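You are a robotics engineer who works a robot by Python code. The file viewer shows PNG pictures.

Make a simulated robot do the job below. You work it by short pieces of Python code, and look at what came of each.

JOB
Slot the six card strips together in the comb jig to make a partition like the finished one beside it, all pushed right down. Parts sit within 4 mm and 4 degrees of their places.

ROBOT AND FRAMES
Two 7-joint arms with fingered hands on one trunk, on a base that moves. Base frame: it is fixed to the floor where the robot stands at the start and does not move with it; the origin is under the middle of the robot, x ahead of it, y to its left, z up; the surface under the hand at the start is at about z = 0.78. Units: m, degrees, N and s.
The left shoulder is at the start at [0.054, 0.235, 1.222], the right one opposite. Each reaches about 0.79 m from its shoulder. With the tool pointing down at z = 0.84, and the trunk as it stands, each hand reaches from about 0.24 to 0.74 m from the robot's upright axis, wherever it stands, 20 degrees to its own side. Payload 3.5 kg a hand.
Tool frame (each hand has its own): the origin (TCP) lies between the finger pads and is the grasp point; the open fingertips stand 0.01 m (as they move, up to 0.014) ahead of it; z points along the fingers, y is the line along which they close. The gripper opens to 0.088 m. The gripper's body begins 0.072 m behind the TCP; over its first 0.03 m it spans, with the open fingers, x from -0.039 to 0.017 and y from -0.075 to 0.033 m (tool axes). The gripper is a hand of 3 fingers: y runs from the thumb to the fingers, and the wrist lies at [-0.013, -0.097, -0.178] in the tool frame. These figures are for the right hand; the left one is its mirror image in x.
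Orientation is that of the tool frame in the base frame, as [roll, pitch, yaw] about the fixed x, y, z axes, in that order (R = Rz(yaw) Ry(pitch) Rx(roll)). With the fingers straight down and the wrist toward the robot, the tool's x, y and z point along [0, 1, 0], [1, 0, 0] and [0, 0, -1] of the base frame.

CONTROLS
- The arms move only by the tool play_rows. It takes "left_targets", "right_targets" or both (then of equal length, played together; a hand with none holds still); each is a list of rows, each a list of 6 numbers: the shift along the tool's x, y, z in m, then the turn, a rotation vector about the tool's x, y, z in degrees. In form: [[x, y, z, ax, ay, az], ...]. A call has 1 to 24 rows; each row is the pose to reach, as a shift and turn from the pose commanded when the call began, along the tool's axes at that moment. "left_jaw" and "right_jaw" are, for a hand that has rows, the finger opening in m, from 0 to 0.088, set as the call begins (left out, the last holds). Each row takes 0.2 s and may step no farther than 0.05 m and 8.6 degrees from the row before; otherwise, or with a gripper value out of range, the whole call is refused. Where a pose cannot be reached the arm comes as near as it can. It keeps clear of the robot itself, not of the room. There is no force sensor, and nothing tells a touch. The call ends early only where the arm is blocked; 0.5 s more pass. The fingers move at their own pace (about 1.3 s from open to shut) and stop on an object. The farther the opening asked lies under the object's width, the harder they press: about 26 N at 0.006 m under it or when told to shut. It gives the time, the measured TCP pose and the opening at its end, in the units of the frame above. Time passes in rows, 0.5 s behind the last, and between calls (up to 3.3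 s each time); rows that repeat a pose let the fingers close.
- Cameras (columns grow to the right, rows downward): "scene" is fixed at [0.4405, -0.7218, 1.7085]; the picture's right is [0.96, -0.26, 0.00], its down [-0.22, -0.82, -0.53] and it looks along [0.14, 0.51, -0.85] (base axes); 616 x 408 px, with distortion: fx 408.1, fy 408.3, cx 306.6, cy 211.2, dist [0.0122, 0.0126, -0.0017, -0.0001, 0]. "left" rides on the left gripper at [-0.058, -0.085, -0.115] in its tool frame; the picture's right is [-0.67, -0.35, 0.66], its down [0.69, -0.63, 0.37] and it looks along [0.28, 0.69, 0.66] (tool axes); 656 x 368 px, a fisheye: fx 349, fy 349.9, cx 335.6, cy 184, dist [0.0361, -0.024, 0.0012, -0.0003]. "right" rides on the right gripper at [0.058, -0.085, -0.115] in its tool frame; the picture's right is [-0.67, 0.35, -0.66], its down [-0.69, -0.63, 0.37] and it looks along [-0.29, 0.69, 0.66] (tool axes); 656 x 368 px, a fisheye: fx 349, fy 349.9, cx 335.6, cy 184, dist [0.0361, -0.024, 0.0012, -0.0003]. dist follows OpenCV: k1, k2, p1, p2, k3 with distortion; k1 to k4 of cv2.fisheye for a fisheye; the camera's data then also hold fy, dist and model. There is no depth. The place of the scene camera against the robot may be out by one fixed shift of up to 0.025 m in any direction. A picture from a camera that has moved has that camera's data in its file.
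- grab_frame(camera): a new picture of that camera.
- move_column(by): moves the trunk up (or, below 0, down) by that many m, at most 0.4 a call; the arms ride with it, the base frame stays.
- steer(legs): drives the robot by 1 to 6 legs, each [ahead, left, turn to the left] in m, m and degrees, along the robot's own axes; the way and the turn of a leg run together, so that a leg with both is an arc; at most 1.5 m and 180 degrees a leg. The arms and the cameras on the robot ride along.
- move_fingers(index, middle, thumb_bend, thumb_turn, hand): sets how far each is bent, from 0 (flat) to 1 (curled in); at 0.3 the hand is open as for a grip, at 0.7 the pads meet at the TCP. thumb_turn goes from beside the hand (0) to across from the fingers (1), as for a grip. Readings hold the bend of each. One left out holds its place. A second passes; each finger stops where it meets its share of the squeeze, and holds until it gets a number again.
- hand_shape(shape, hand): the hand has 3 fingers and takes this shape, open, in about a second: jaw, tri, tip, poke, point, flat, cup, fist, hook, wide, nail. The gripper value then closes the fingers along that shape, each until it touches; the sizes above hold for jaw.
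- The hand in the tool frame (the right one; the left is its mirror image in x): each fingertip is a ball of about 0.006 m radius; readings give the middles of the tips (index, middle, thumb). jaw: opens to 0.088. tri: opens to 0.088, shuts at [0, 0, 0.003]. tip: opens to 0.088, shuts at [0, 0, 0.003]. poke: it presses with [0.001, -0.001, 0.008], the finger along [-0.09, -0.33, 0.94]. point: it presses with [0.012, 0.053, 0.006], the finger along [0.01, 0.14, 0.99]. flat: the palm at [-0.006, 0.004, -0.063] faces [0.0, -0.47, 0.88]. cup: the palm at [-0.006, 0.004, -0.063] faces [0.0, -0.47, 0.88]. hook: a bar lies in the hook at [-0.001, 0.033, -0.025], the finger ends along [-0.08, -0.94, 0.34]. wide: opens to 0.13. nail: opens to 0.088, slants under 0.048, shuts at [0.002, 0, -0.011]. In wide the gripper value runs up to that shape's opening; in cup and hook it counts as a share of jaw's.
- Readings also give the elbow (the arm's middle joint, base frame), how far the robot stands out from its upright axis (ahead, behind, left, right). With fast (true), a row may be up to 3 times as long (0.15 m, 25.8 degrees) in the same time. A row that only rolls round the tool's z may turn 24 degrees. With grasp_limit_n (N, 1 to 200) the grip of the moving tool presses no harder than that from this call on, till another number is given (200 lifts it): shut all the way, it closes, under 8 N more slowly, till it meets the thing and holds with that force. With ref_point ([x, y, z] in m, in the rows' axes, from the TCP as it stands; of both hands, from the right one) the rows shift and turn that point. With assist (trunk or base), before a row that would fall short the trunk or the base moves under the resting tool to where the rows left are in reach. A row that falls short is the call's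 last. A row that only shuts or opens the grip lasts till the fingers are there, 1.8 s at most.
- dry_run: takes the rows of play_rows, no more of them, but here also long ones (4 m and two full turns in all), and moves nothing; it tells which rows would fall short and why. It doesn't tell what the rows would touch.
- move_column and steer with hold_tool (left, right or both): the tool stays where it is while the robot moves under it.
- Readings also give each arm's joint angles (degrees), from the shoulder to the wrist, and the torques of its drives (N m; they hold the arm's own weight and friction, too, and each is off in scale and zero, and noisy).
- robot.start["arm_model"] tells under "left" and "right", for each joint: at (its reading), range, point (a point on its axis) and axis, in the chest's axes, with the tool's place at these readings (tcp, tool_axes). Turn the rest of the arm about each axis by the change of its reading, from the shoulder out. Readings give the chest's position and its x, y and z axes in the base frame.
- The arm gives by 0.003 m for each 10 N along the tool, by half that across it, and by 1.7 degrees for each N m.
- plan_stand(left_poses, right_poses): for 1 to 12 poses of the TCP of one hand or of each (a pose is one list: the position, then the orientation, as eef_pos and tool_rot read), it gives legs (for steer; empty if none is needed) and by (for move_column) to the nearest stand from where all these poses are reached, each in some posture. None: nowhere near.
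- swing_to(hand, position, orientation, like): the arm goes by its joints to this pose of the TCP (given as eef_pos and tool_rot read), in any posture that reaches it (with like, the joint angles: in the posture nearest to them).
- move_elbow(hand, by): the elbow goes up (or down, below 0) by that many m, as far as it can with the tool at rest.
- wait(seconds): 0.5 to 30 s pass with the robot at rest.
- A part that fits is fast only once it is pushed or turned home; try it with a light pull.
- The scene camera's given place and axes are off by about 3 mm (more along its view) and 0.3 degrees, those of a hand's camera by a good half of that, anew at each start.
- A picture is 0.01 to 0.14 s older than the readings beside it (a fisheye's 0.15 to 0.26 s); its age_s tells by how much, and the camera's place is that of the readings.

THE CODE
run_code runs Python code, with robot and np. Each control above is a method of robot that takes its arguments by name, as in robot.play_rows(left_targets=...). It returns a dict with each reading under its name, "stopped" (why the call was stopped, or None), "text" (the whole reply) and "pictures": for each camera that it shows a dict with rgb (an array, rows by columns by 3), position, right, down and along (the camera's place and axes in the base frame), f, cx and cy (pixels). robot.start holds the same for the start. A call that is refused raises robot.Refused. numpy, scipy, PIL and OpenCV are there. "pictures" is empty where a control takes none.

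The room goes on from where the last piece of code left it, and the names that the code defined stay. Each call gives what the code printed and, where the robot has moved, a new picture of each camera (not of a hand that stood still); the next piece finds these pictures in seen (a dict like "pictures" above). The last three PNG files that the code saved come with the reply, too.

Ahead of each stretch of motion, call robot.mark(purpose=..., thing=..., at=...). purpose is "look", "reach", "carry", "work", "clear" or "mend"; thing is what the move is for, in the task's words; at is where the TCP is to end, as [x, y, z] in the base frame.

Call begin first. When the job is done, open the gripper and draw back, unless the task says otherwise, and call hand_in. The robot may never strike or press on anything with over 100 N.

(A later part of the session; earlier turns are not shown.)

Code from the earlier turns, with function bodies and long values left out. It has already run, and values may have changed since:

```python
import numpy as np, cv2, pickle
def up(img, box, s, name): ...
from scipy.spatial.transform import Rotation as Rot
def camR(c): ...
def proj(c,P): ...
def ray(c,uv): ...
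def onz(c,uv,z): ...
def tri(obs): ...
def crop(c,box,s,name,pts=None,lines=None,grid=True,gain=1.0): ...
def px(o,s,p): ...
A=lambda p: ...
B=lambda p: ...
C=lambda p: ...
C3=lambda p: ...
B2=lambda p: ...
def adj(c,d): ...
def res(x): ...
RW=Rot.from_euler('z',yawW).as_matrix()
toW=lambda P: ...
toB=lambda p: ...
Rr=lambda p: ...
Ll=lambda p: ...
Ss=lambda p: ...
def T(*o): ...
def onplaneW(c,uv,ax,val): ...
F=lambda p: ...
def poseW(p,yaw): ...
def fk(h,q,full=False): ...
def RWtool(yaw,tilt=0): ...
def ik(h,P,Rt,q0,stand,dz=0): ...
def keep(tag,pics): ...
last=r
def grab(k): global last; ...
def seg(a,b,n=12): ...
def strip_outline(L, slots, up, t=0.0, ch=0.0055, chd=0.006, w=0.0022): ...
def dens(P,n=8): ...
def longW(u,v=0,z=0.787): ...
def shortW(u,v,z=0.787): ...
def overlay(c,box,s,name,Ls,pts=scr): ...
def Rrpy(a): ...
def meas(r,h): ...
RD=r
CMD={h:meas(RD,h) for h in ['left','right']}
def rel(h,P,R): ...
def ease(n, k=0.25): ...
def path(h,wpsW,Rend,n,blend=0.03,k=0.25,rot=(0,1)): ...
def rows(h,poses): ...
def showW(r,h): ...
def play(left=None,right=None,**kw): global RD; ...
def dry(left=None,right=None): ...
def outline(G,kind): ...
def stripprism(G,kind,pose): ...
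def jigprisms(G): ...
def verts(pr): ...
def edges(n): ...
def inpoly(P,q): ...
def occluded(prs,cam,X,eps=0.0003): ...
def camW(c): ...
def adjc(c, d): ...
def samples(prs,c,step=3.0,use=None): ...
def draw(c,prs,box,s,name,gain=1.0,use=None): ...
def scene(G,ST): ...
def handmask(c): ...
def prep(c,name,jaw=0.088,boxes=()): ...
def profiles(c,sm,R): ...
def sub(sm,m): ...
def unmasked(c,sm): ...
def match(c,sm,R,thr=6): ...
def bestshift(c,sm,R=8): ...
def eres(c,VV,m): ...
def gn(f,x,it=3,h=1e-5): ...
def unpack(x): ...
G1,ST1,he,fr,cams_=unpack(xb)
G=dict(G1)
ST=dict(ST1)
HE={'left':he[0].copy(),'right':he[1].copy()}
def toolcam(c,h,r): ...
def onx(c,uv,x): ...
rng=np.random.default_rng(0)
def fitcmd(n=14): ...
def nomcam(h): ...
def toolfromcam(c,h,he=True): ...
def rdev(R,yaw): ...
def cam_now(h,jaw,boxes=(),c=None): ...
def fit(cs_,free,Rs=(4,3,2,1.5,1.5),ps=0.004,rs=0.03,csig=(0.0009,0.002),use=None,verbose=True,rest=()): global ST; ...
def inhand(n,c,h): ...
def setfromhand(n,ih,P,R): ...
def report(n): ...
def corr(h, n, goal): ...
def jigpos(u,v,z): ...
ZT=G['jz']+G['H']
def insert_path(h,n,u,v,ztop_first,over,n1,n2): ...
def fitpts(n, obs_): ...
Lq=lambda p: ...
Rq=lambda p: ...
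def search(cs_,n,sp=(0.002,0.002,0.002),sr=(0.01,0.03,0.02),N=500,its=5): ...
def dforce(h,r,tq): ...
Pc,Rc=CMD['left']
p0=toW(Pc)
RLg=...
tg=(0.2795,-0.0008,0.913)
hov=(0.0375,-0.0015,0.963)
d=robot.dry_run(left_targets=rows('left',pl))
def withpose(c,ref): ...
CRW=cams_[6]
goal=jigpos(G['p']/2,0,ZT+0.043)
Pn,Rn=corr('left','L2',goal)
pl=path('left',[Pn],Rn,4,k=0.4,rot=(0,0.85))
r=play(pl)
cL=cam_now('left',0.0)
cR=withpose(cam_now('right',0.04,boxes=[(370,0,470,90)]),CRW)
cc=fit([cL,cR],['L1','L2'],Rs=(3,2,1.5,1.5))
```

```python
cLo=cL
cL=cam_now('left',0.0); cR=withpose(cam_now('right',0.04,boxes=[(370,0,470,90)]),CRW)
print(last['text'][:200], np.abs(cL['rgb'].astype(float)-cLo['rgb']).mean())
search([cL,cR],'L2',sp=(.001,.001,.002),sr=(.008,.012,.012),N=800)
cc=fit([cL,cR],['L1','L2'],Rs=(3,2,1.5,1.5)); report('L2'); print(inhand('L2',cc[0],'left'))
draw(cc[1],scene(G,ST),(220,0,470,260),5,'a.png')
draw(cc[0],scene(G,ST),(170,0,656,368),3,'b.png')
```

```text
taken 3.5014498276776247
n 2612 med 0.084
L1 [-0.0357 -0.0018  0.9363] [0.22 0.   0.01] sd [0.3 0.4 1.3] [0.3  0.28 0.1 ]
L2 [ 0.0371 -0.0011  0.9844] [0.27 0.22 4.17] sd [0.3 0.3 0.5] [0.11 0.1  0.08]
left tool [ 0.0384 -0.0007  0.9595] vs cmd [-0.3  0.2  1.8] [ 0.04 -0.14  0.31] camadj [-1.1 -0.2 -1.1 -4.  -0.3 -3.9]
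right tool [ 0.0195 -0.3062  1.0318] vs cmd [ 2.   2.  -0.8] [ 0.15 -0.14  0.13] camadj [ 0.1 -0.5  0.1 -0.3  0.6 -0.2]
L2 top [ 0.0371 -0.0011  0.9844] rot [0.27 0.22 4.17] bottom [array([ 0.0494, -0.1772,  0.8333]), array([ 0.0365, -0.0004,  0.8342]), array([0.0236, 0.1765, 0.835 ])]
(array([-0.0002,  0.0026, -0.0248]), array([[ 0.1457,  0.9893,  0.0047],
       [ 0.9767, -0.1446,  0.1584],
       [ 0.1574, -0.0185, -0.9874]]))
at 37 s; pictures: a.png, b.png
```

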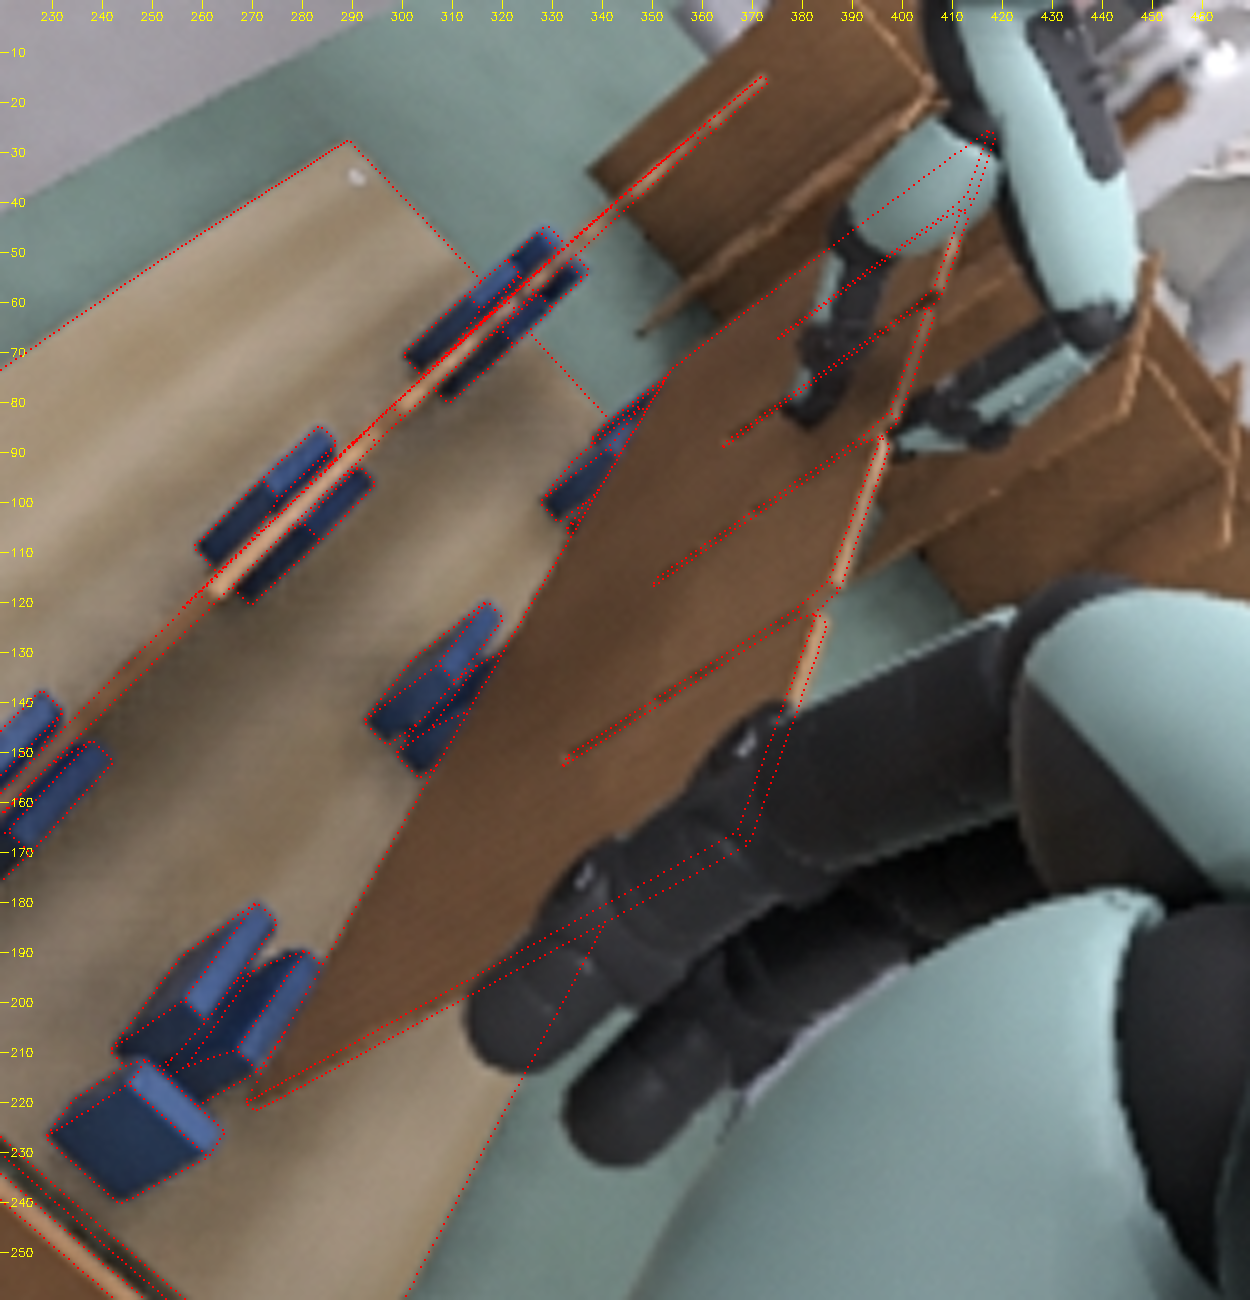

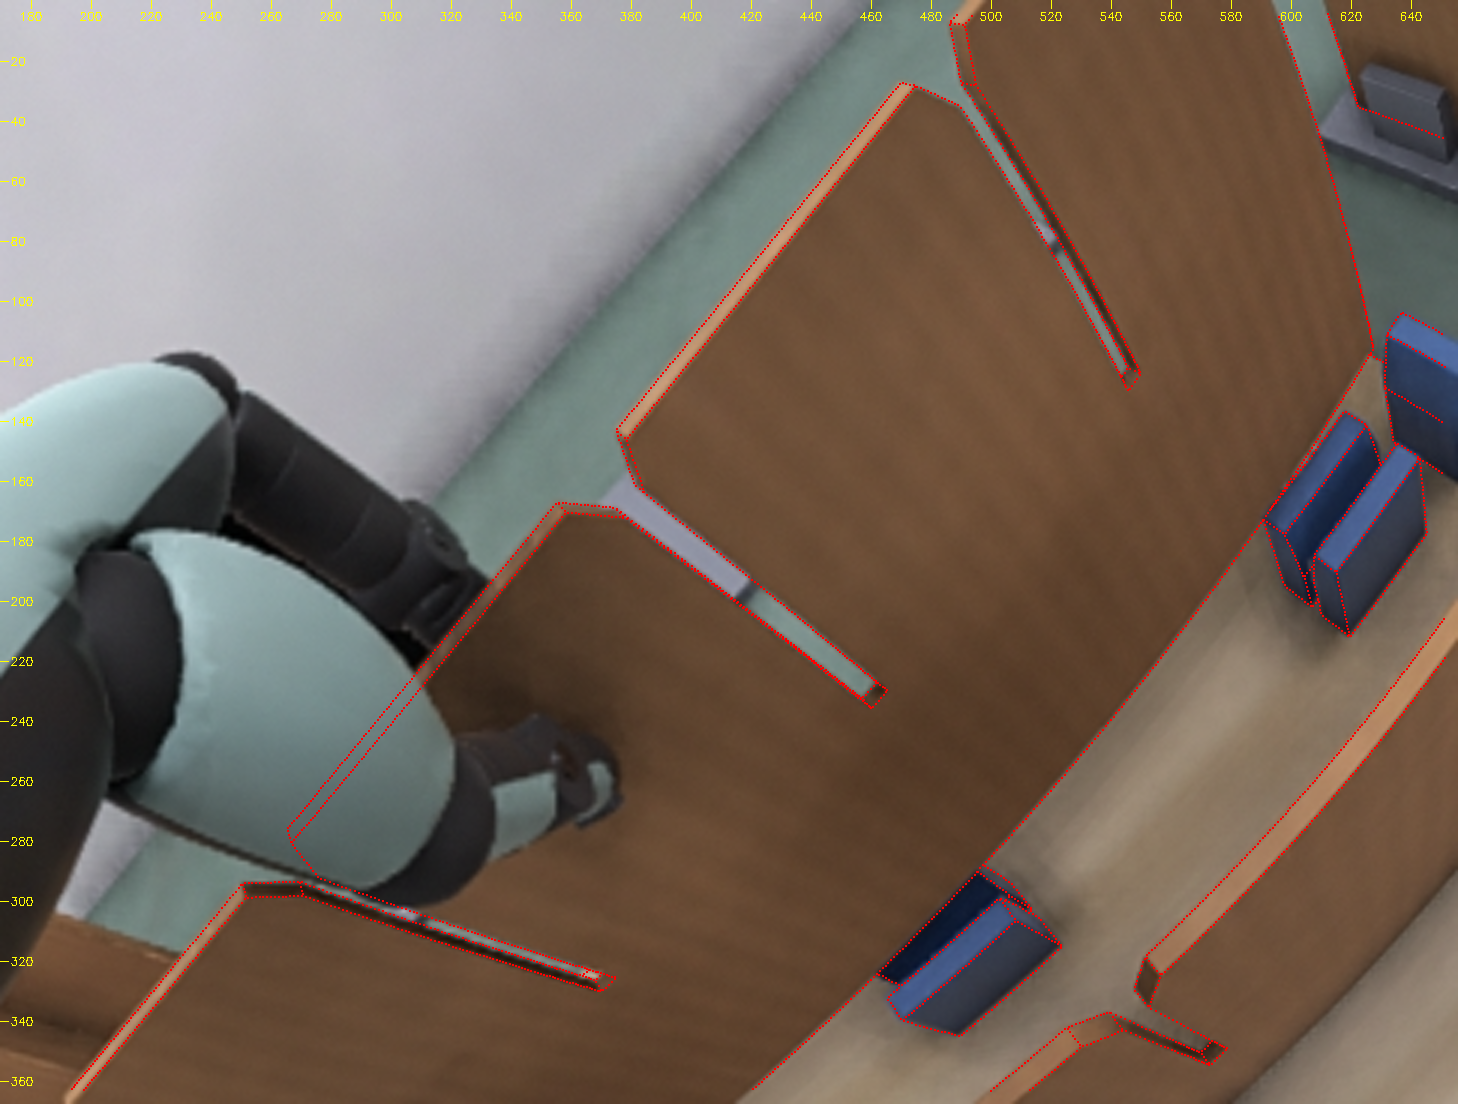

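```python
goal=jigpos(G['p']/2,0,ZT+0.0405)
Pn,Rn=corr('left','L2',goal); print(Pn)
pl=path('left',[Pn],Rn,5,k=0.45)
r=play(pl); print(r['left_fingertips'],r['left_bend'])
def meas2(goal):
    global cL,cR,cc
    cL=cam_now('left',0.0); cR=withpose(cam_now('right',0.04,boxes=[(360,0,470,100)]),CRW)
    ST['L2']=('L',goal.copy()); search([cL,cR],'L2',sp=(.001,.001,.002),sr=(.006,.012,.02),N=800)
    cc=fit([cL,cR],['L2'],Rs=(3,2,1.5,1.5)); report('L2'); print('goal',goal); print(inhand('L2',cc[0],'left'))
    draw(cc[0],scene(G,ST),(170,0,656,368),3,'a.png'); draw(cc[1],scene(G,ST),(220,0,470,260),4,'b.png')
meas2(goal)
```

```text
[ 0.0381 -0.0013  0.9521]
t 38.1 stopped None chest z 1.2098
left W [ 0.0382 -0.0019  0.9526] rpyW [-8.8   0.   81.74] err mm [ 0.1 -0.6  0.5] rot err(W) [-0.2   0.21  0.31] w 0.0001 q [46.4, 47.6, -50.9, 124.8, 52.6, -98.7, 95.3]
right W [ 0.019  -0.3072  1.0309] rpyW [  -0.      0.2  -179.86] err mm [ 1.4  1.  -1.7] rot err(W) [ 0.   -0.2   0.14] w 0.0386 q [54.7, 63.3, -38.6, 103.9, 132.1, -89.6, -17.9]
[[-0.0038, 0.0037, 0.0027], [0.0102, 0.0018, 0.0029], [-0.0008, -0.0061, 0.0017]] [0.71, 0.71, 0.68, 1.0]
n 2616 med 0.083
L2 [ 0.0366 -0.0002  0.9783] [0.07 0.24 0.55] sd [0.2 0.2 0.4] [0.09 0.08 0.08]
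left tool [ 0.0379 -0.0001  0.9534] vs cmd [-0.2  1.2  1.4] [0.1  0.08 0.49] camadj [-0.3  0.1 -0.1 -3.3 -4.5 -1.8]
right tool [ 0.0194 -0.3062  1.0318] vs cmd [ 1.9  2.1 -0.7] [ 0.14 -0.15  0.13] camadj [ 0.1 -0.6  0.1 -0.4  0.7 -0.5]
L2 top [ 0.0366 -0.0002  0.9783] rot [0.07 0.24 0.55] bottom [array([ 0.0377, -0.1774,  0.8278]), array([ 0.036 , -0.0001,  0.8281]), array([0.0343, 0.1772, 0.8283])]
goal [ 0.0364 -0.0012  0.9787  0.      0.      0.0021]
(array([-0.0002,  0.0027, -0.0247]), array([[ 0.1502,  0.9886,  0.0047],
       [ 0.976 , -0.149 ,  0.1586],
       [ 0.1575, -0.0192, -0.9873]]))
at 38 s; pictures: scene, left, a.png, b.png
```

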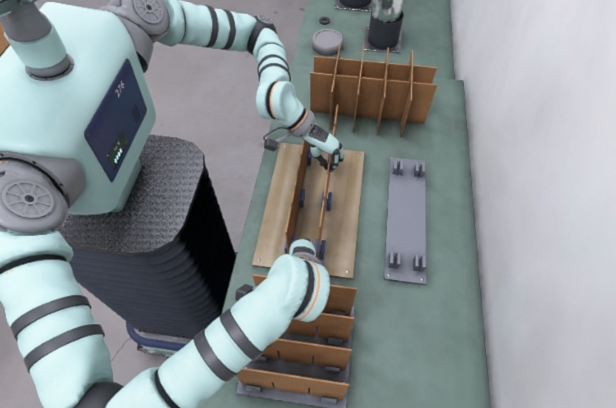

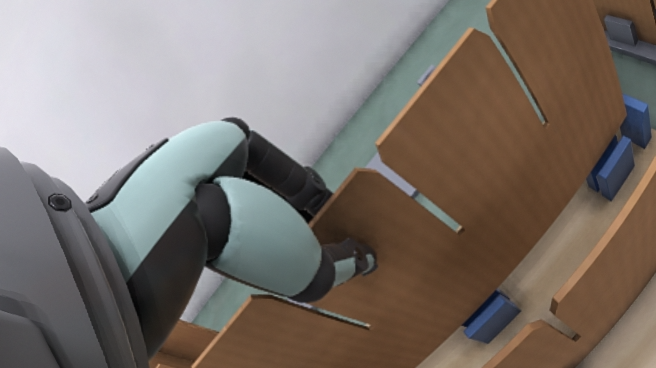

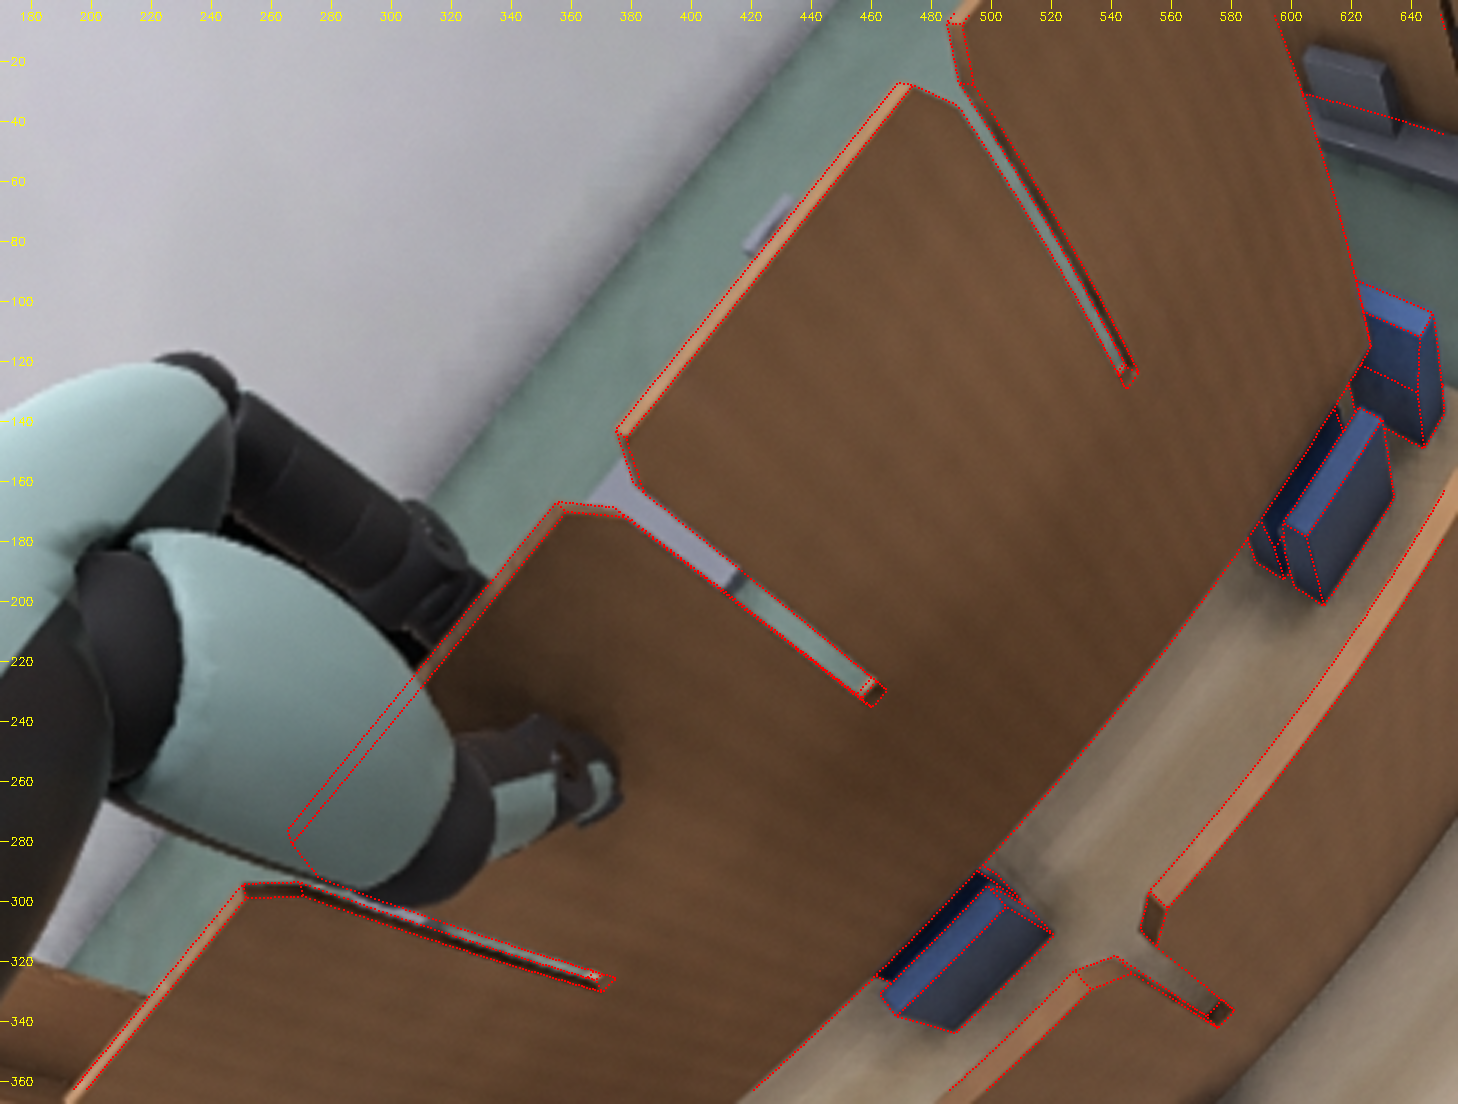

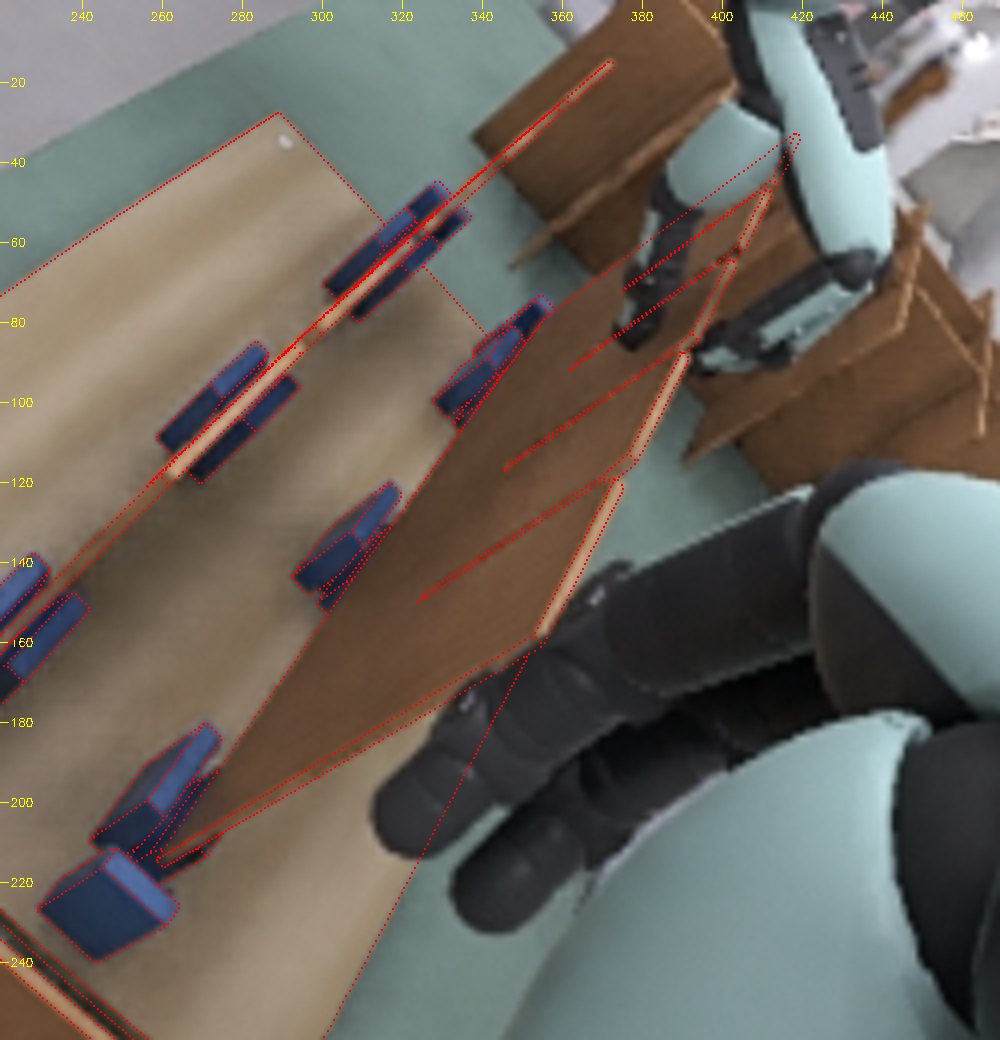

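```python
g2=jigpos(G['p']/2,0,ZT+0.030); g2[4]=np.radians(0.2)
Pn,Rn=corr('left','L2',g2)
tq1=np.array(RD['left_joint torques'])
robot.mark(purpose='work',thing='second long card strip into the combs',at=list(toB(Pn-[0,0,0.032])))
r=play(path('left',[Pn],Rn,4,k=0.4,rot=(0,0.3))); F=dforce('left',r,tq1); print(r['left_fingertips'],F)
meas2(g2)
p=ST['L2'][1]
if F[2]<5 and abs(p[2]-g2[2])<0.002 and abs(p[5]-g2[5])<np.radians(0.7):
    Pc,Rc=CMD['left']; tg=toW(Pc)+[g2[0]-p[0],g2[1]-p[1],-(p[2]-ZT)-0.0025]
    r=play(path('left',[tg],Rc,6,k=0.4)); print(r['left_fingertips'],dforce('left',r,tq1))
    meas2(jigpos(G['p']/2,0,ZT))
```

```text
t 39.1 stopped None chest z 1.2098
left W [ 0.0387 -0.0026  0.9423] rpyW [-8.9  -0.2  81.24] err mm [ 0.9 -0.3  0.3] rot err(W) [0.06 0.12 0.24] w 0.0001 q [45.4, 47.3, -51.7, 123.9, 50.5, -96.5, 94.0]
right W [ 0.019  -0.3072  1.031 ] rpyW [  -0.      0.2  -179.86] err mm [ 1.4  1.  -1.6] rot err(W) [ 0.   -0.2   0.14] w 0.0386 q [54.7, 63.3, -38.6, 103.9, 132.1, -89.6, -17.9]
[[-0.0038, 0.0037, 0.0027], [0.0102, 0.0018, 0.0029], [0.0003, -0.006, 0.002]] [-0.  -0.1  0.3]
n 2635 med 0.088
L2 [ 0.0368 -0.0022  0.9692] [-0.14  0.17 -0.3 ] sd [0.2 0.2 0.4] [0.09 0.08 0.08]
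left tool [ 0.0381 -0.0023  0.9444] vs cmd [ 0.2 -0.1  2.4] [0.12 0.16 0.17] camadj [-0.7  0.5 -1.9  1.5 -1.2  0.8]
right tool [ 0.0196 -0.3063  1.0318] vs cmd [ 2.1  2.  -0.8] [ 0.13 -0.14  0.13] camadj [ 0.2 -0.4  0.1 -0.4  0.4 -0.3]
L2 top [ 0.0368 -0.0022  0.9692] rot [-0.14  0.17 -0.3 ] bottom [array([ 0.0355, -0.1799,  0.8194]), array([ 0.0364, -0.0026,  0.819 ]), array([0.0373, 0.1747, 0.8186])]
goal [ 0.0364 -0.0012  0.9682  0.      0.0035  0.0021]
(array([ 0.    ,  0.0026, -0.0247]), array([[ 0.1484,  0.9889,  0.0072],
       [ 0.9766, -0.1477,  0.1564],
       [ 0.1557, -0.0162, -0.9877]]))
t 40.6 stopped None chest z 1.2096
left W [ 0.0374 -0.0018  0.911 ] rpyW [-9.   -0.2  81.24] err mm [ 0.  -0.6  2.4] rot err(W) [0.05 0.02 0.24] w 0.0001 q [42.4, 46.1, -53.8, 121.1, 43.9, -91.5, 92.3]
right W [ 0.0193 -0.308   1.0316] rpyW [  -0.      0.2  -179.86] err mm [ 1.8  0.2 -1. ] rot err(W) [ 0.   -0.2   0.14] w 0.0386 q [54.7, 63.3, -38.6, 103.8, 132.1, -89.7, -18.0]
[[-0.0038, 0.0037, 0.0027], [0.0102, 0.0018, 0.0029], [0.0003, -0.006, 0.002]] [ 1.4 -0.3  6.2]
n 2465 med 0.08
L2 [ 0.036  -0.0015  0.9373] [ 0.17 -0.15 -0.07] sd [0.3 0.1 0.4] [0.09 0.18 0.09]
left tool [ 0.0374 -0.0015  0.9122] vs cmd [-0.1 -0.3  3.6] [ 0.13 -0.1   0.13] camadj [ 0.6  0.2 -0.7  3.2 -1.8  2.2]
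right tool [ 0.0192 -0.3063  1.032 ] vs cmd [ 1.7  1.9 -0.5] [ 0.14 -0.15  0.13] camadj [ 0.1 -0.8 -0.3 -0.4  0.7 -0.5]
L2 top [ 0.036  -0.0015  0.9373] rot [ 0.17 -0.15 -0.07] bottom [array([ 0.0362, -0.1784,  0.7866]), array([ 0.0364, -0.001 ,  0.7871]), array([0.0366, 0.1763, 0.7876])]
goal [ 0.0364 -0.0012  0.9382  0.      0.      0.0021]
(array([-0.    ,  0.0027, -0.0251]), array([[ 0.1531,  0.9882,  0.0019],
       [ 0.976 , -0.1515,  0.1562],
       [ 0.1546, -0.022 , -0.9877]]))
at 41 s; pictures: scene, left, a.png, b.png
```

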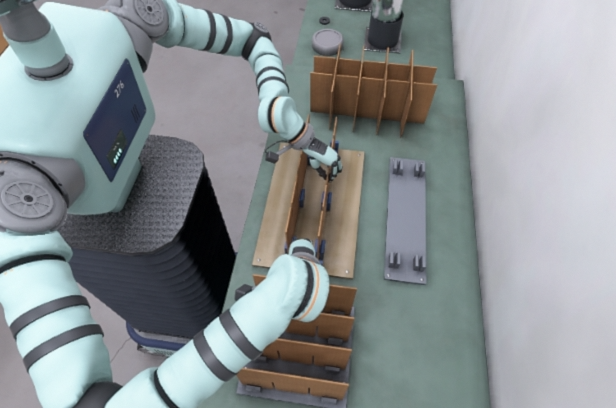

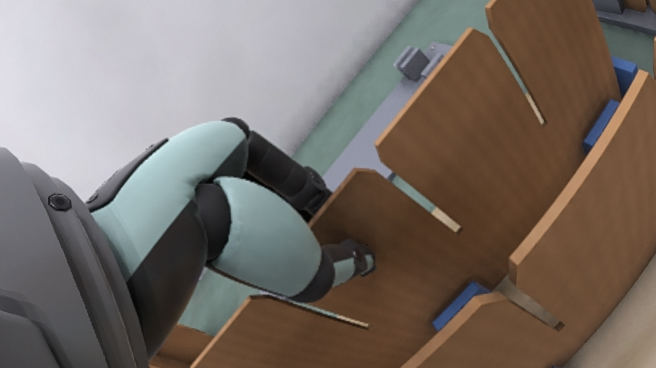

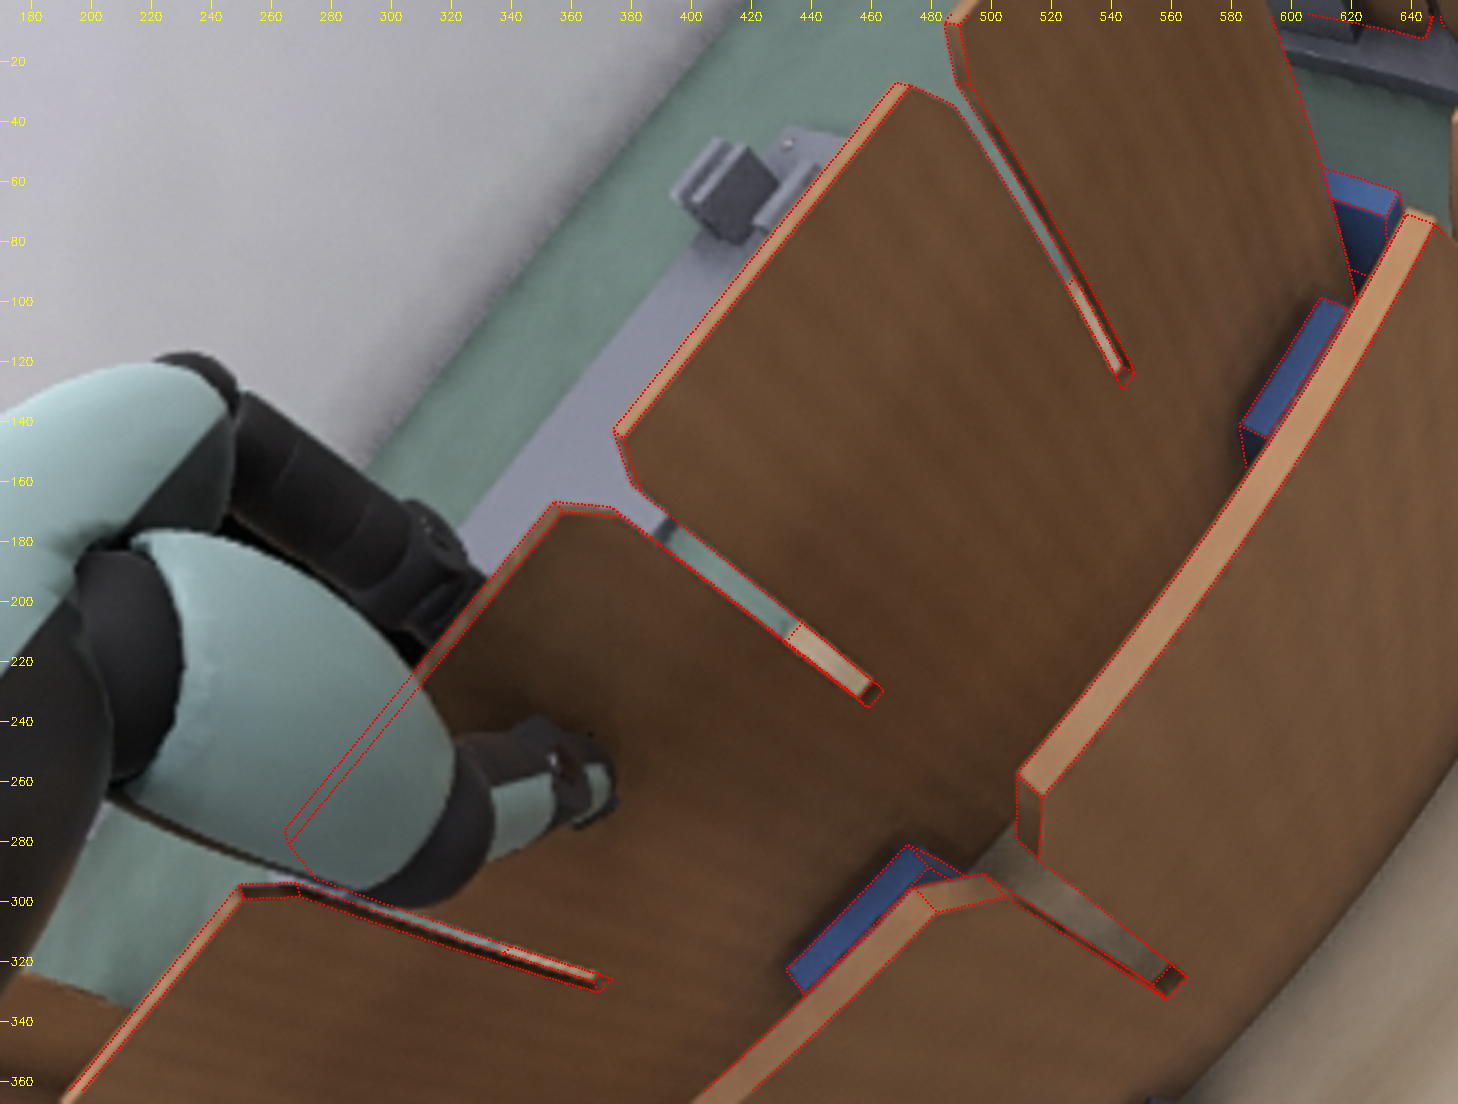

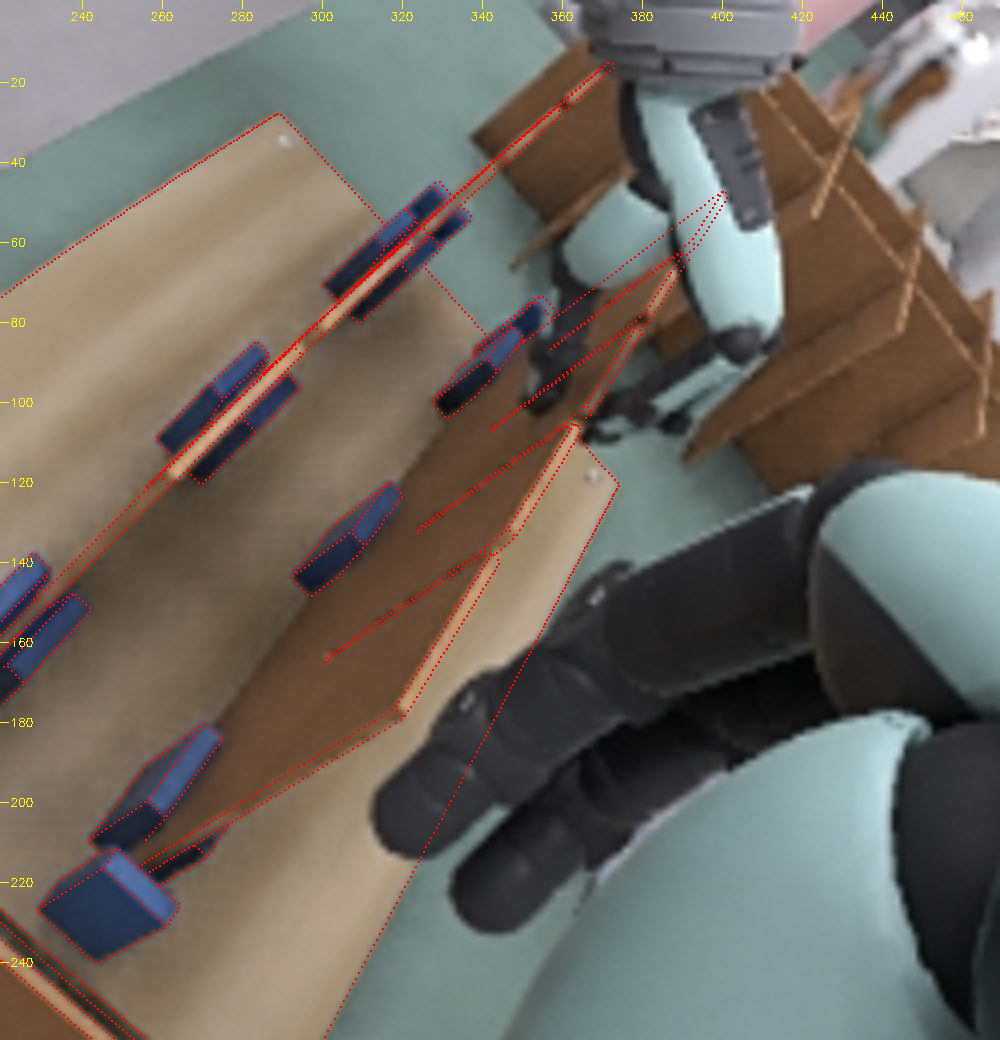

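```python
key=np.array([(a,b,z) for a in(-0.036,0.036) for b in(-0.108,0.108) for z in(0.94,0.98)]+[(a,b,0.95) for a in(-0.105,0.105) for b in(-0.108,0.108)]+[(-0.036,0.144,0.8),(-0.036,0,0.8)])
mk=cv2.distanceTransform(np.pad(~handmask(dict(rgb=cL['rgb'],name='left',jaw=0.036)),1).astype(np.uint8),cv2.DIST_L2,3)[1:-1,1:-1]
def camat(h,P,R):
    n=adjc(nomcam(h),HE[h]); c=dict(cL if h=='left' else cR); c['position']=P+R@n['position']; c['right'],c['down'],c['along']=camR(n)@R.T; return c
R0=RW.T@CMD['left'][1]; best=[]
for i in range(20000):
    P=np.array([rng.uniform(-0.15,0.05),rng.uniform(0.24,0.32),rng.uniform(1.02,1.14)]); rv=rng.normal(0,0.35,3)
    R=Rot.from_rotvec(rv).as_matrix()@R0; uv=proj(camat('left',P,R),key)
    if uv.min()<0 or uv[:,0].max()>654 or uv[:,1].max()>366: continue
    m=mk[uv[:,1].astype(int),uv[:,0].astype(int)].min()
    best.append((min(m,25)-25*np.linalg.norm(rv)-40*np.linalg.norm(P-[0,0.1,0.94]),m,P,np.degrees(rv)))
best.sort(key=lambda t:-t[0])
for b in best[:8]:
    q,e=ik('left',toB(b[2]),RW@Rot.from_rotvec(np.radians(b[3])).as_matrix()@R0,np.array(RD['left_joint angles']),((-0.425,-0.125),-23.6)); print(b,q.round(0),round(e,1))
```

```text
(np.float64(7.314560006155698), np.float32(26.74), array([-0.1267,  0.2572,  1.1238]), array([-12.2384,   4.6311,  -8.3073])) [  -3.   56.   50.  132.  133. -118.   53.] 0.0
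(np.float64(6.777041122910621), np.float32(28.65), array([-0.1359,  0.2542,  1.0967]), array([-10.2316,  -7.4167, -12.9223])) [  -7.   42.   55.  138.  125. -111.   34.] 0.0
(np.float64(6.203397901549733), np.float32(40.110016), array([-0.142 ,  0.2539,  1.1143]), array([-13.2752,  -3.0975, -11.9141])) [  -6.   47.   56.  136.  132. -115.   43.] 0.0
(np.float64(6.1825751382496925), np.float32(36.29001), array([-0.1231,  0.2443,  1.0905]), array([-12.0312,  -5.9968, -16.0462])) [  -5.   42.   50.  136.  125. -110.   33.] 0.0
(np.float64(5.831708600400255), np.float32(34.380005), array([-0.1139,  0.2427,  1.1278]), array([ -6.786 ,  -3.6993, -18.3608])) [   1.   52.   49.  134.  130. -116.   40.] 0.0
(np.float64(5.652451568972584), np.float32(31.515), array([-0.1339,  0.2549,  1.1363]), array([-10.7774,   5.6855, -13.7057])) [  -1.   59.   51.  131.  139. -121.   52.] 0.0
(np.float64(5.644801223250486), np.float32(30.56), array([-0.0788,  0.244 ,  1.1208]), array([ -7.2051,  -3.5763, -20.4428])) [   6.   53.   41.  128.  125. -113.   35.] 0.0
(np.float64(5.544958356431481), np.float32(25.785), array([-0.1072,  0.243 ,  1.1272]), array([-10.6759,  -6.7331, -16.6099])) [   1.   49.   49.  134.  127. -113.   39.] 0.0
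at 41 s; pictures: none, as the robot has not moved
```

```python
Pc,Rc=CMD['left']; p0=toW(Pc)
park=(-0.09,0.26,1.11); Rpark=RW@Rot.from_rotvec(np.radians([-13,-3,-16])).as_matrix()@RW.T@Rc
def RRg(lean=7.0,yaw=0.0): return RW@Rot.from_euler('z',yaw,degrees=True).as_matrix()@Rot.from_euler('x',lean,degrees=True).as_matrix()@RW.T@RWtool(180)
tg=(0.0196,-0.287,0.9135)
pl=path('left',[(p0[0],p0[1],1.0),park],Rpark,15,blend=0.045,k=0.3,rot=(0.2,1))
pr=path('right',[(tg[0],tg[1],0.975),tg],RRg(),15,blend=0.02,k=0.4,rot=(0,0.6))
d=robot.dry_run(left_targets=rows('left',pl),right_targets=rows('right',pr)); print(d['text'])
if 'every row is in reach' in d['text']:
    robot.mark(purpose='clear',thing='second long card strip',at=list(toB(park)))
    r=play([CMD['left']],left_jaw=0.03)
    robot.mark(purpose='reach',thing='first short card strip (right hand); left hand draws back',at=list(toB(tg)))
    r=play(pl,pr,right_jaw=0.028); print(r['right_fingertips'])
```

```text
every row is in reach
left fingertips at the last pose, as now bent (base frame): [[0.65, 0.127, 1.108], [0.66, 0.137, 1.105], [0.647, 0.136, 1.106]]
right fingertips at the last pose, as now bent (base frame): [[0.537, -0.386, 0.913], [0.55, -0.391, 0.913], [0.521, -0.436, 0.907]]
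t 42.4 stopped None chest z 1.2098
left W [ 0.0375 -0.0034  0.9079] rpyW [-8.9  -0.2  81.24] err mm [ 0.1 -2.2 -0.7] rot err(W) [0.06 0.12 0.24] w 0.0307 q [42.2, 46.0, -54.0, 120.9, 43.6, -91.3, 92.2]
right W [ 0.0182 -0.3081  1.0309] rpyW [  -0.      0.2  -179.86] err mm [ 0.6  0.1 -1.7] rot err(W) [ 0.   -0.2   0.14] w 0.0386 q [54.7, 63.3, -38.6, 103.9, 132.1, -89.6, -17.9]
t 46.3 stopped None chest z 1.2099
left W [-0.0903  0.2599  1.1094] rpyW [-15.9   11.2   64.44] err mm [-0.3 -0.1 -0.6] rot err(W) [ 0.06 -0.17  0.2 ] w 0.0307 q [22.4, 144.3, -52.9, 128.7, 30.0, 36.0, 67.7]
right W [ 0.0185 -0.2864  0.9141] rpyW [ -6.7   -0.1  179.84] err mm [-1.1  0.6  0.6] rot err(W) [-0.3   0.1  -0.16] w 0.0282 q [40.6, 52.8, -38.2, 97.1, 120.5, -79.0, -33.5]
[[0.0048, 0.0206, 0.003], [-0.0081, 0.0203, 0.0035], [-0.0007, -0.021, 0.0028]]
at 46 s; pictures: scene, right, left
```

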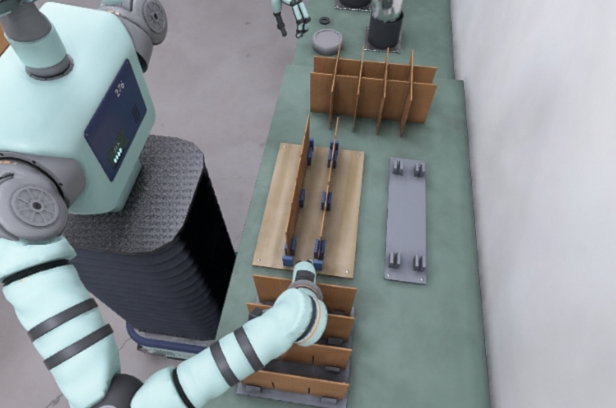

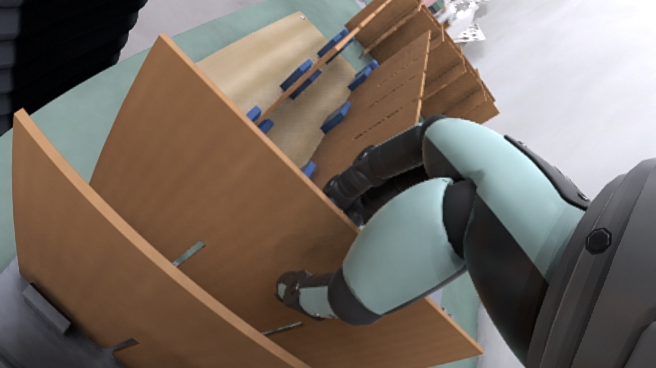

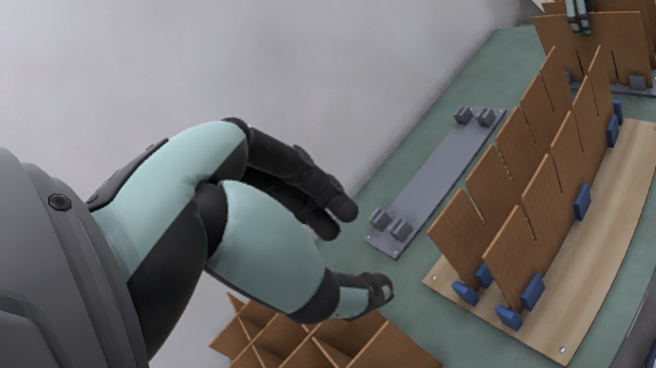

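```python
cL=cam_now('left',0.036,boxes=[(560,0,600,40)]); cR=cam_now('right',0.03); cS=cam_now('scene',0,boxes=[(200,258,335,350),(100,300,290,408)])
prs=scene(G,ST); print(bestshift(cL,samples(prs,cL),5),bestshift(cR,samples(prs,cR),5))
cc=fit([cL,cR,cS],['L1','L2','S1','S2'],Rs=(3,2.5,2,1.5,1.5),rs=0.01,ps=0.002)
for n in('L1','L2','S1','S2'): report(n)
CLW=cc[0]
draw(cc[0],scene(G,ST),(400,0,656,368),4,'a.png')
draw(cc[1],scene(G,ST),(0,0,500,368),3,'b.png')
```

```text
[(np.float64(16.476891823611435), np.float64(-1.0), np.float64(-1.0)), (np.float64(16.157502339194423), np.float64(-1.0), np.float64(0.0)), (np.float64(14.5009450431854), np.float64(0.0), np.float64(-1.0))] [(np.float64(12.590720159380805), np.float64(-1.0), np.float64(0.0)), (np.float64(12.493752179371604), np.float64(-2.0), np.float64(0.0)), (np.float64(11.809375211386218), np.float64(-1.0), np.float64(-1.0))]
n 3044 med 0.097
L1 [-0.0358 -0.0018  0.9373] [ 0.03 -0.    0.05] sd [0.3 0.6 0.5] [0.21 0.24 0.1 ]
L2 [ 0.0387 -0.0007  0.9368] [0.29 0.36 0.  ] sd [0.5 0.6 0.6] [0.24 0.41 0.15]
S1 [ 0.0207 -0.2865  0.9396] [-1.7  -0.16 -0.  ] sd [0.4 0.6 0.5] [0.33 0.19 0.21]
S2 [ 0.0212 -0.3439  0.938 ] [-0.77 -0.14  0.03] sd [0.8 0.7 1. ] [0.22 0.39 0.2 ]
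left tool [-0.09    0.2597  1.1105] vs cmd [-0.  -0.3  0.5] [ 0.07 -0.15  0.02] camadj [-0.   0.2 -0.5  0.3  1.3 -0.1]
right tool [ 0.0201 -0.2859  0.9138] vs cmd [0.5 1.1 0.3] [-0.19 -0.11 -0.11] camadj [ 0.9 -0.   1.4  0.6  1.5  0.3]
L1 top [-0.0358 -0.0018  0.9373] rot [ 0.03 -0.    0.05] bottom [array([-0.0356, -0.179 ,  0.7869]), array([-0.0357, -0.0017,  0.787 ]), array([-0.0359,  0.1756,  0.7871])]
L2 top [ 0.0387 -0.0007  0.9368] rot [0.29 0.36 0.  ] bottom [array([ 0.0378, -0.1772,  0.7857]), array([0.0377, 0.0001, 0.7866]), array([0.0377, 0.1774, 0.7875])]
S1 top [ 0.0207 -0.2865  0.9396] rot [-1.7  -0.16 -0.  ] bottom [array([-0.0147, -0.2909,  0.7894]), array([ 0.057 , -0.2909,  0.7896])]
S2 top [ 0.0212 -0.3439  0.938 ] rot [-0.77 -0.14  0.03] bottom [array([-0.0143, -0.3459,  0.7878]), array([ 0.0574, -0.3459,  0.7879])]
at 46 s; pictures: a.png, b.png
```

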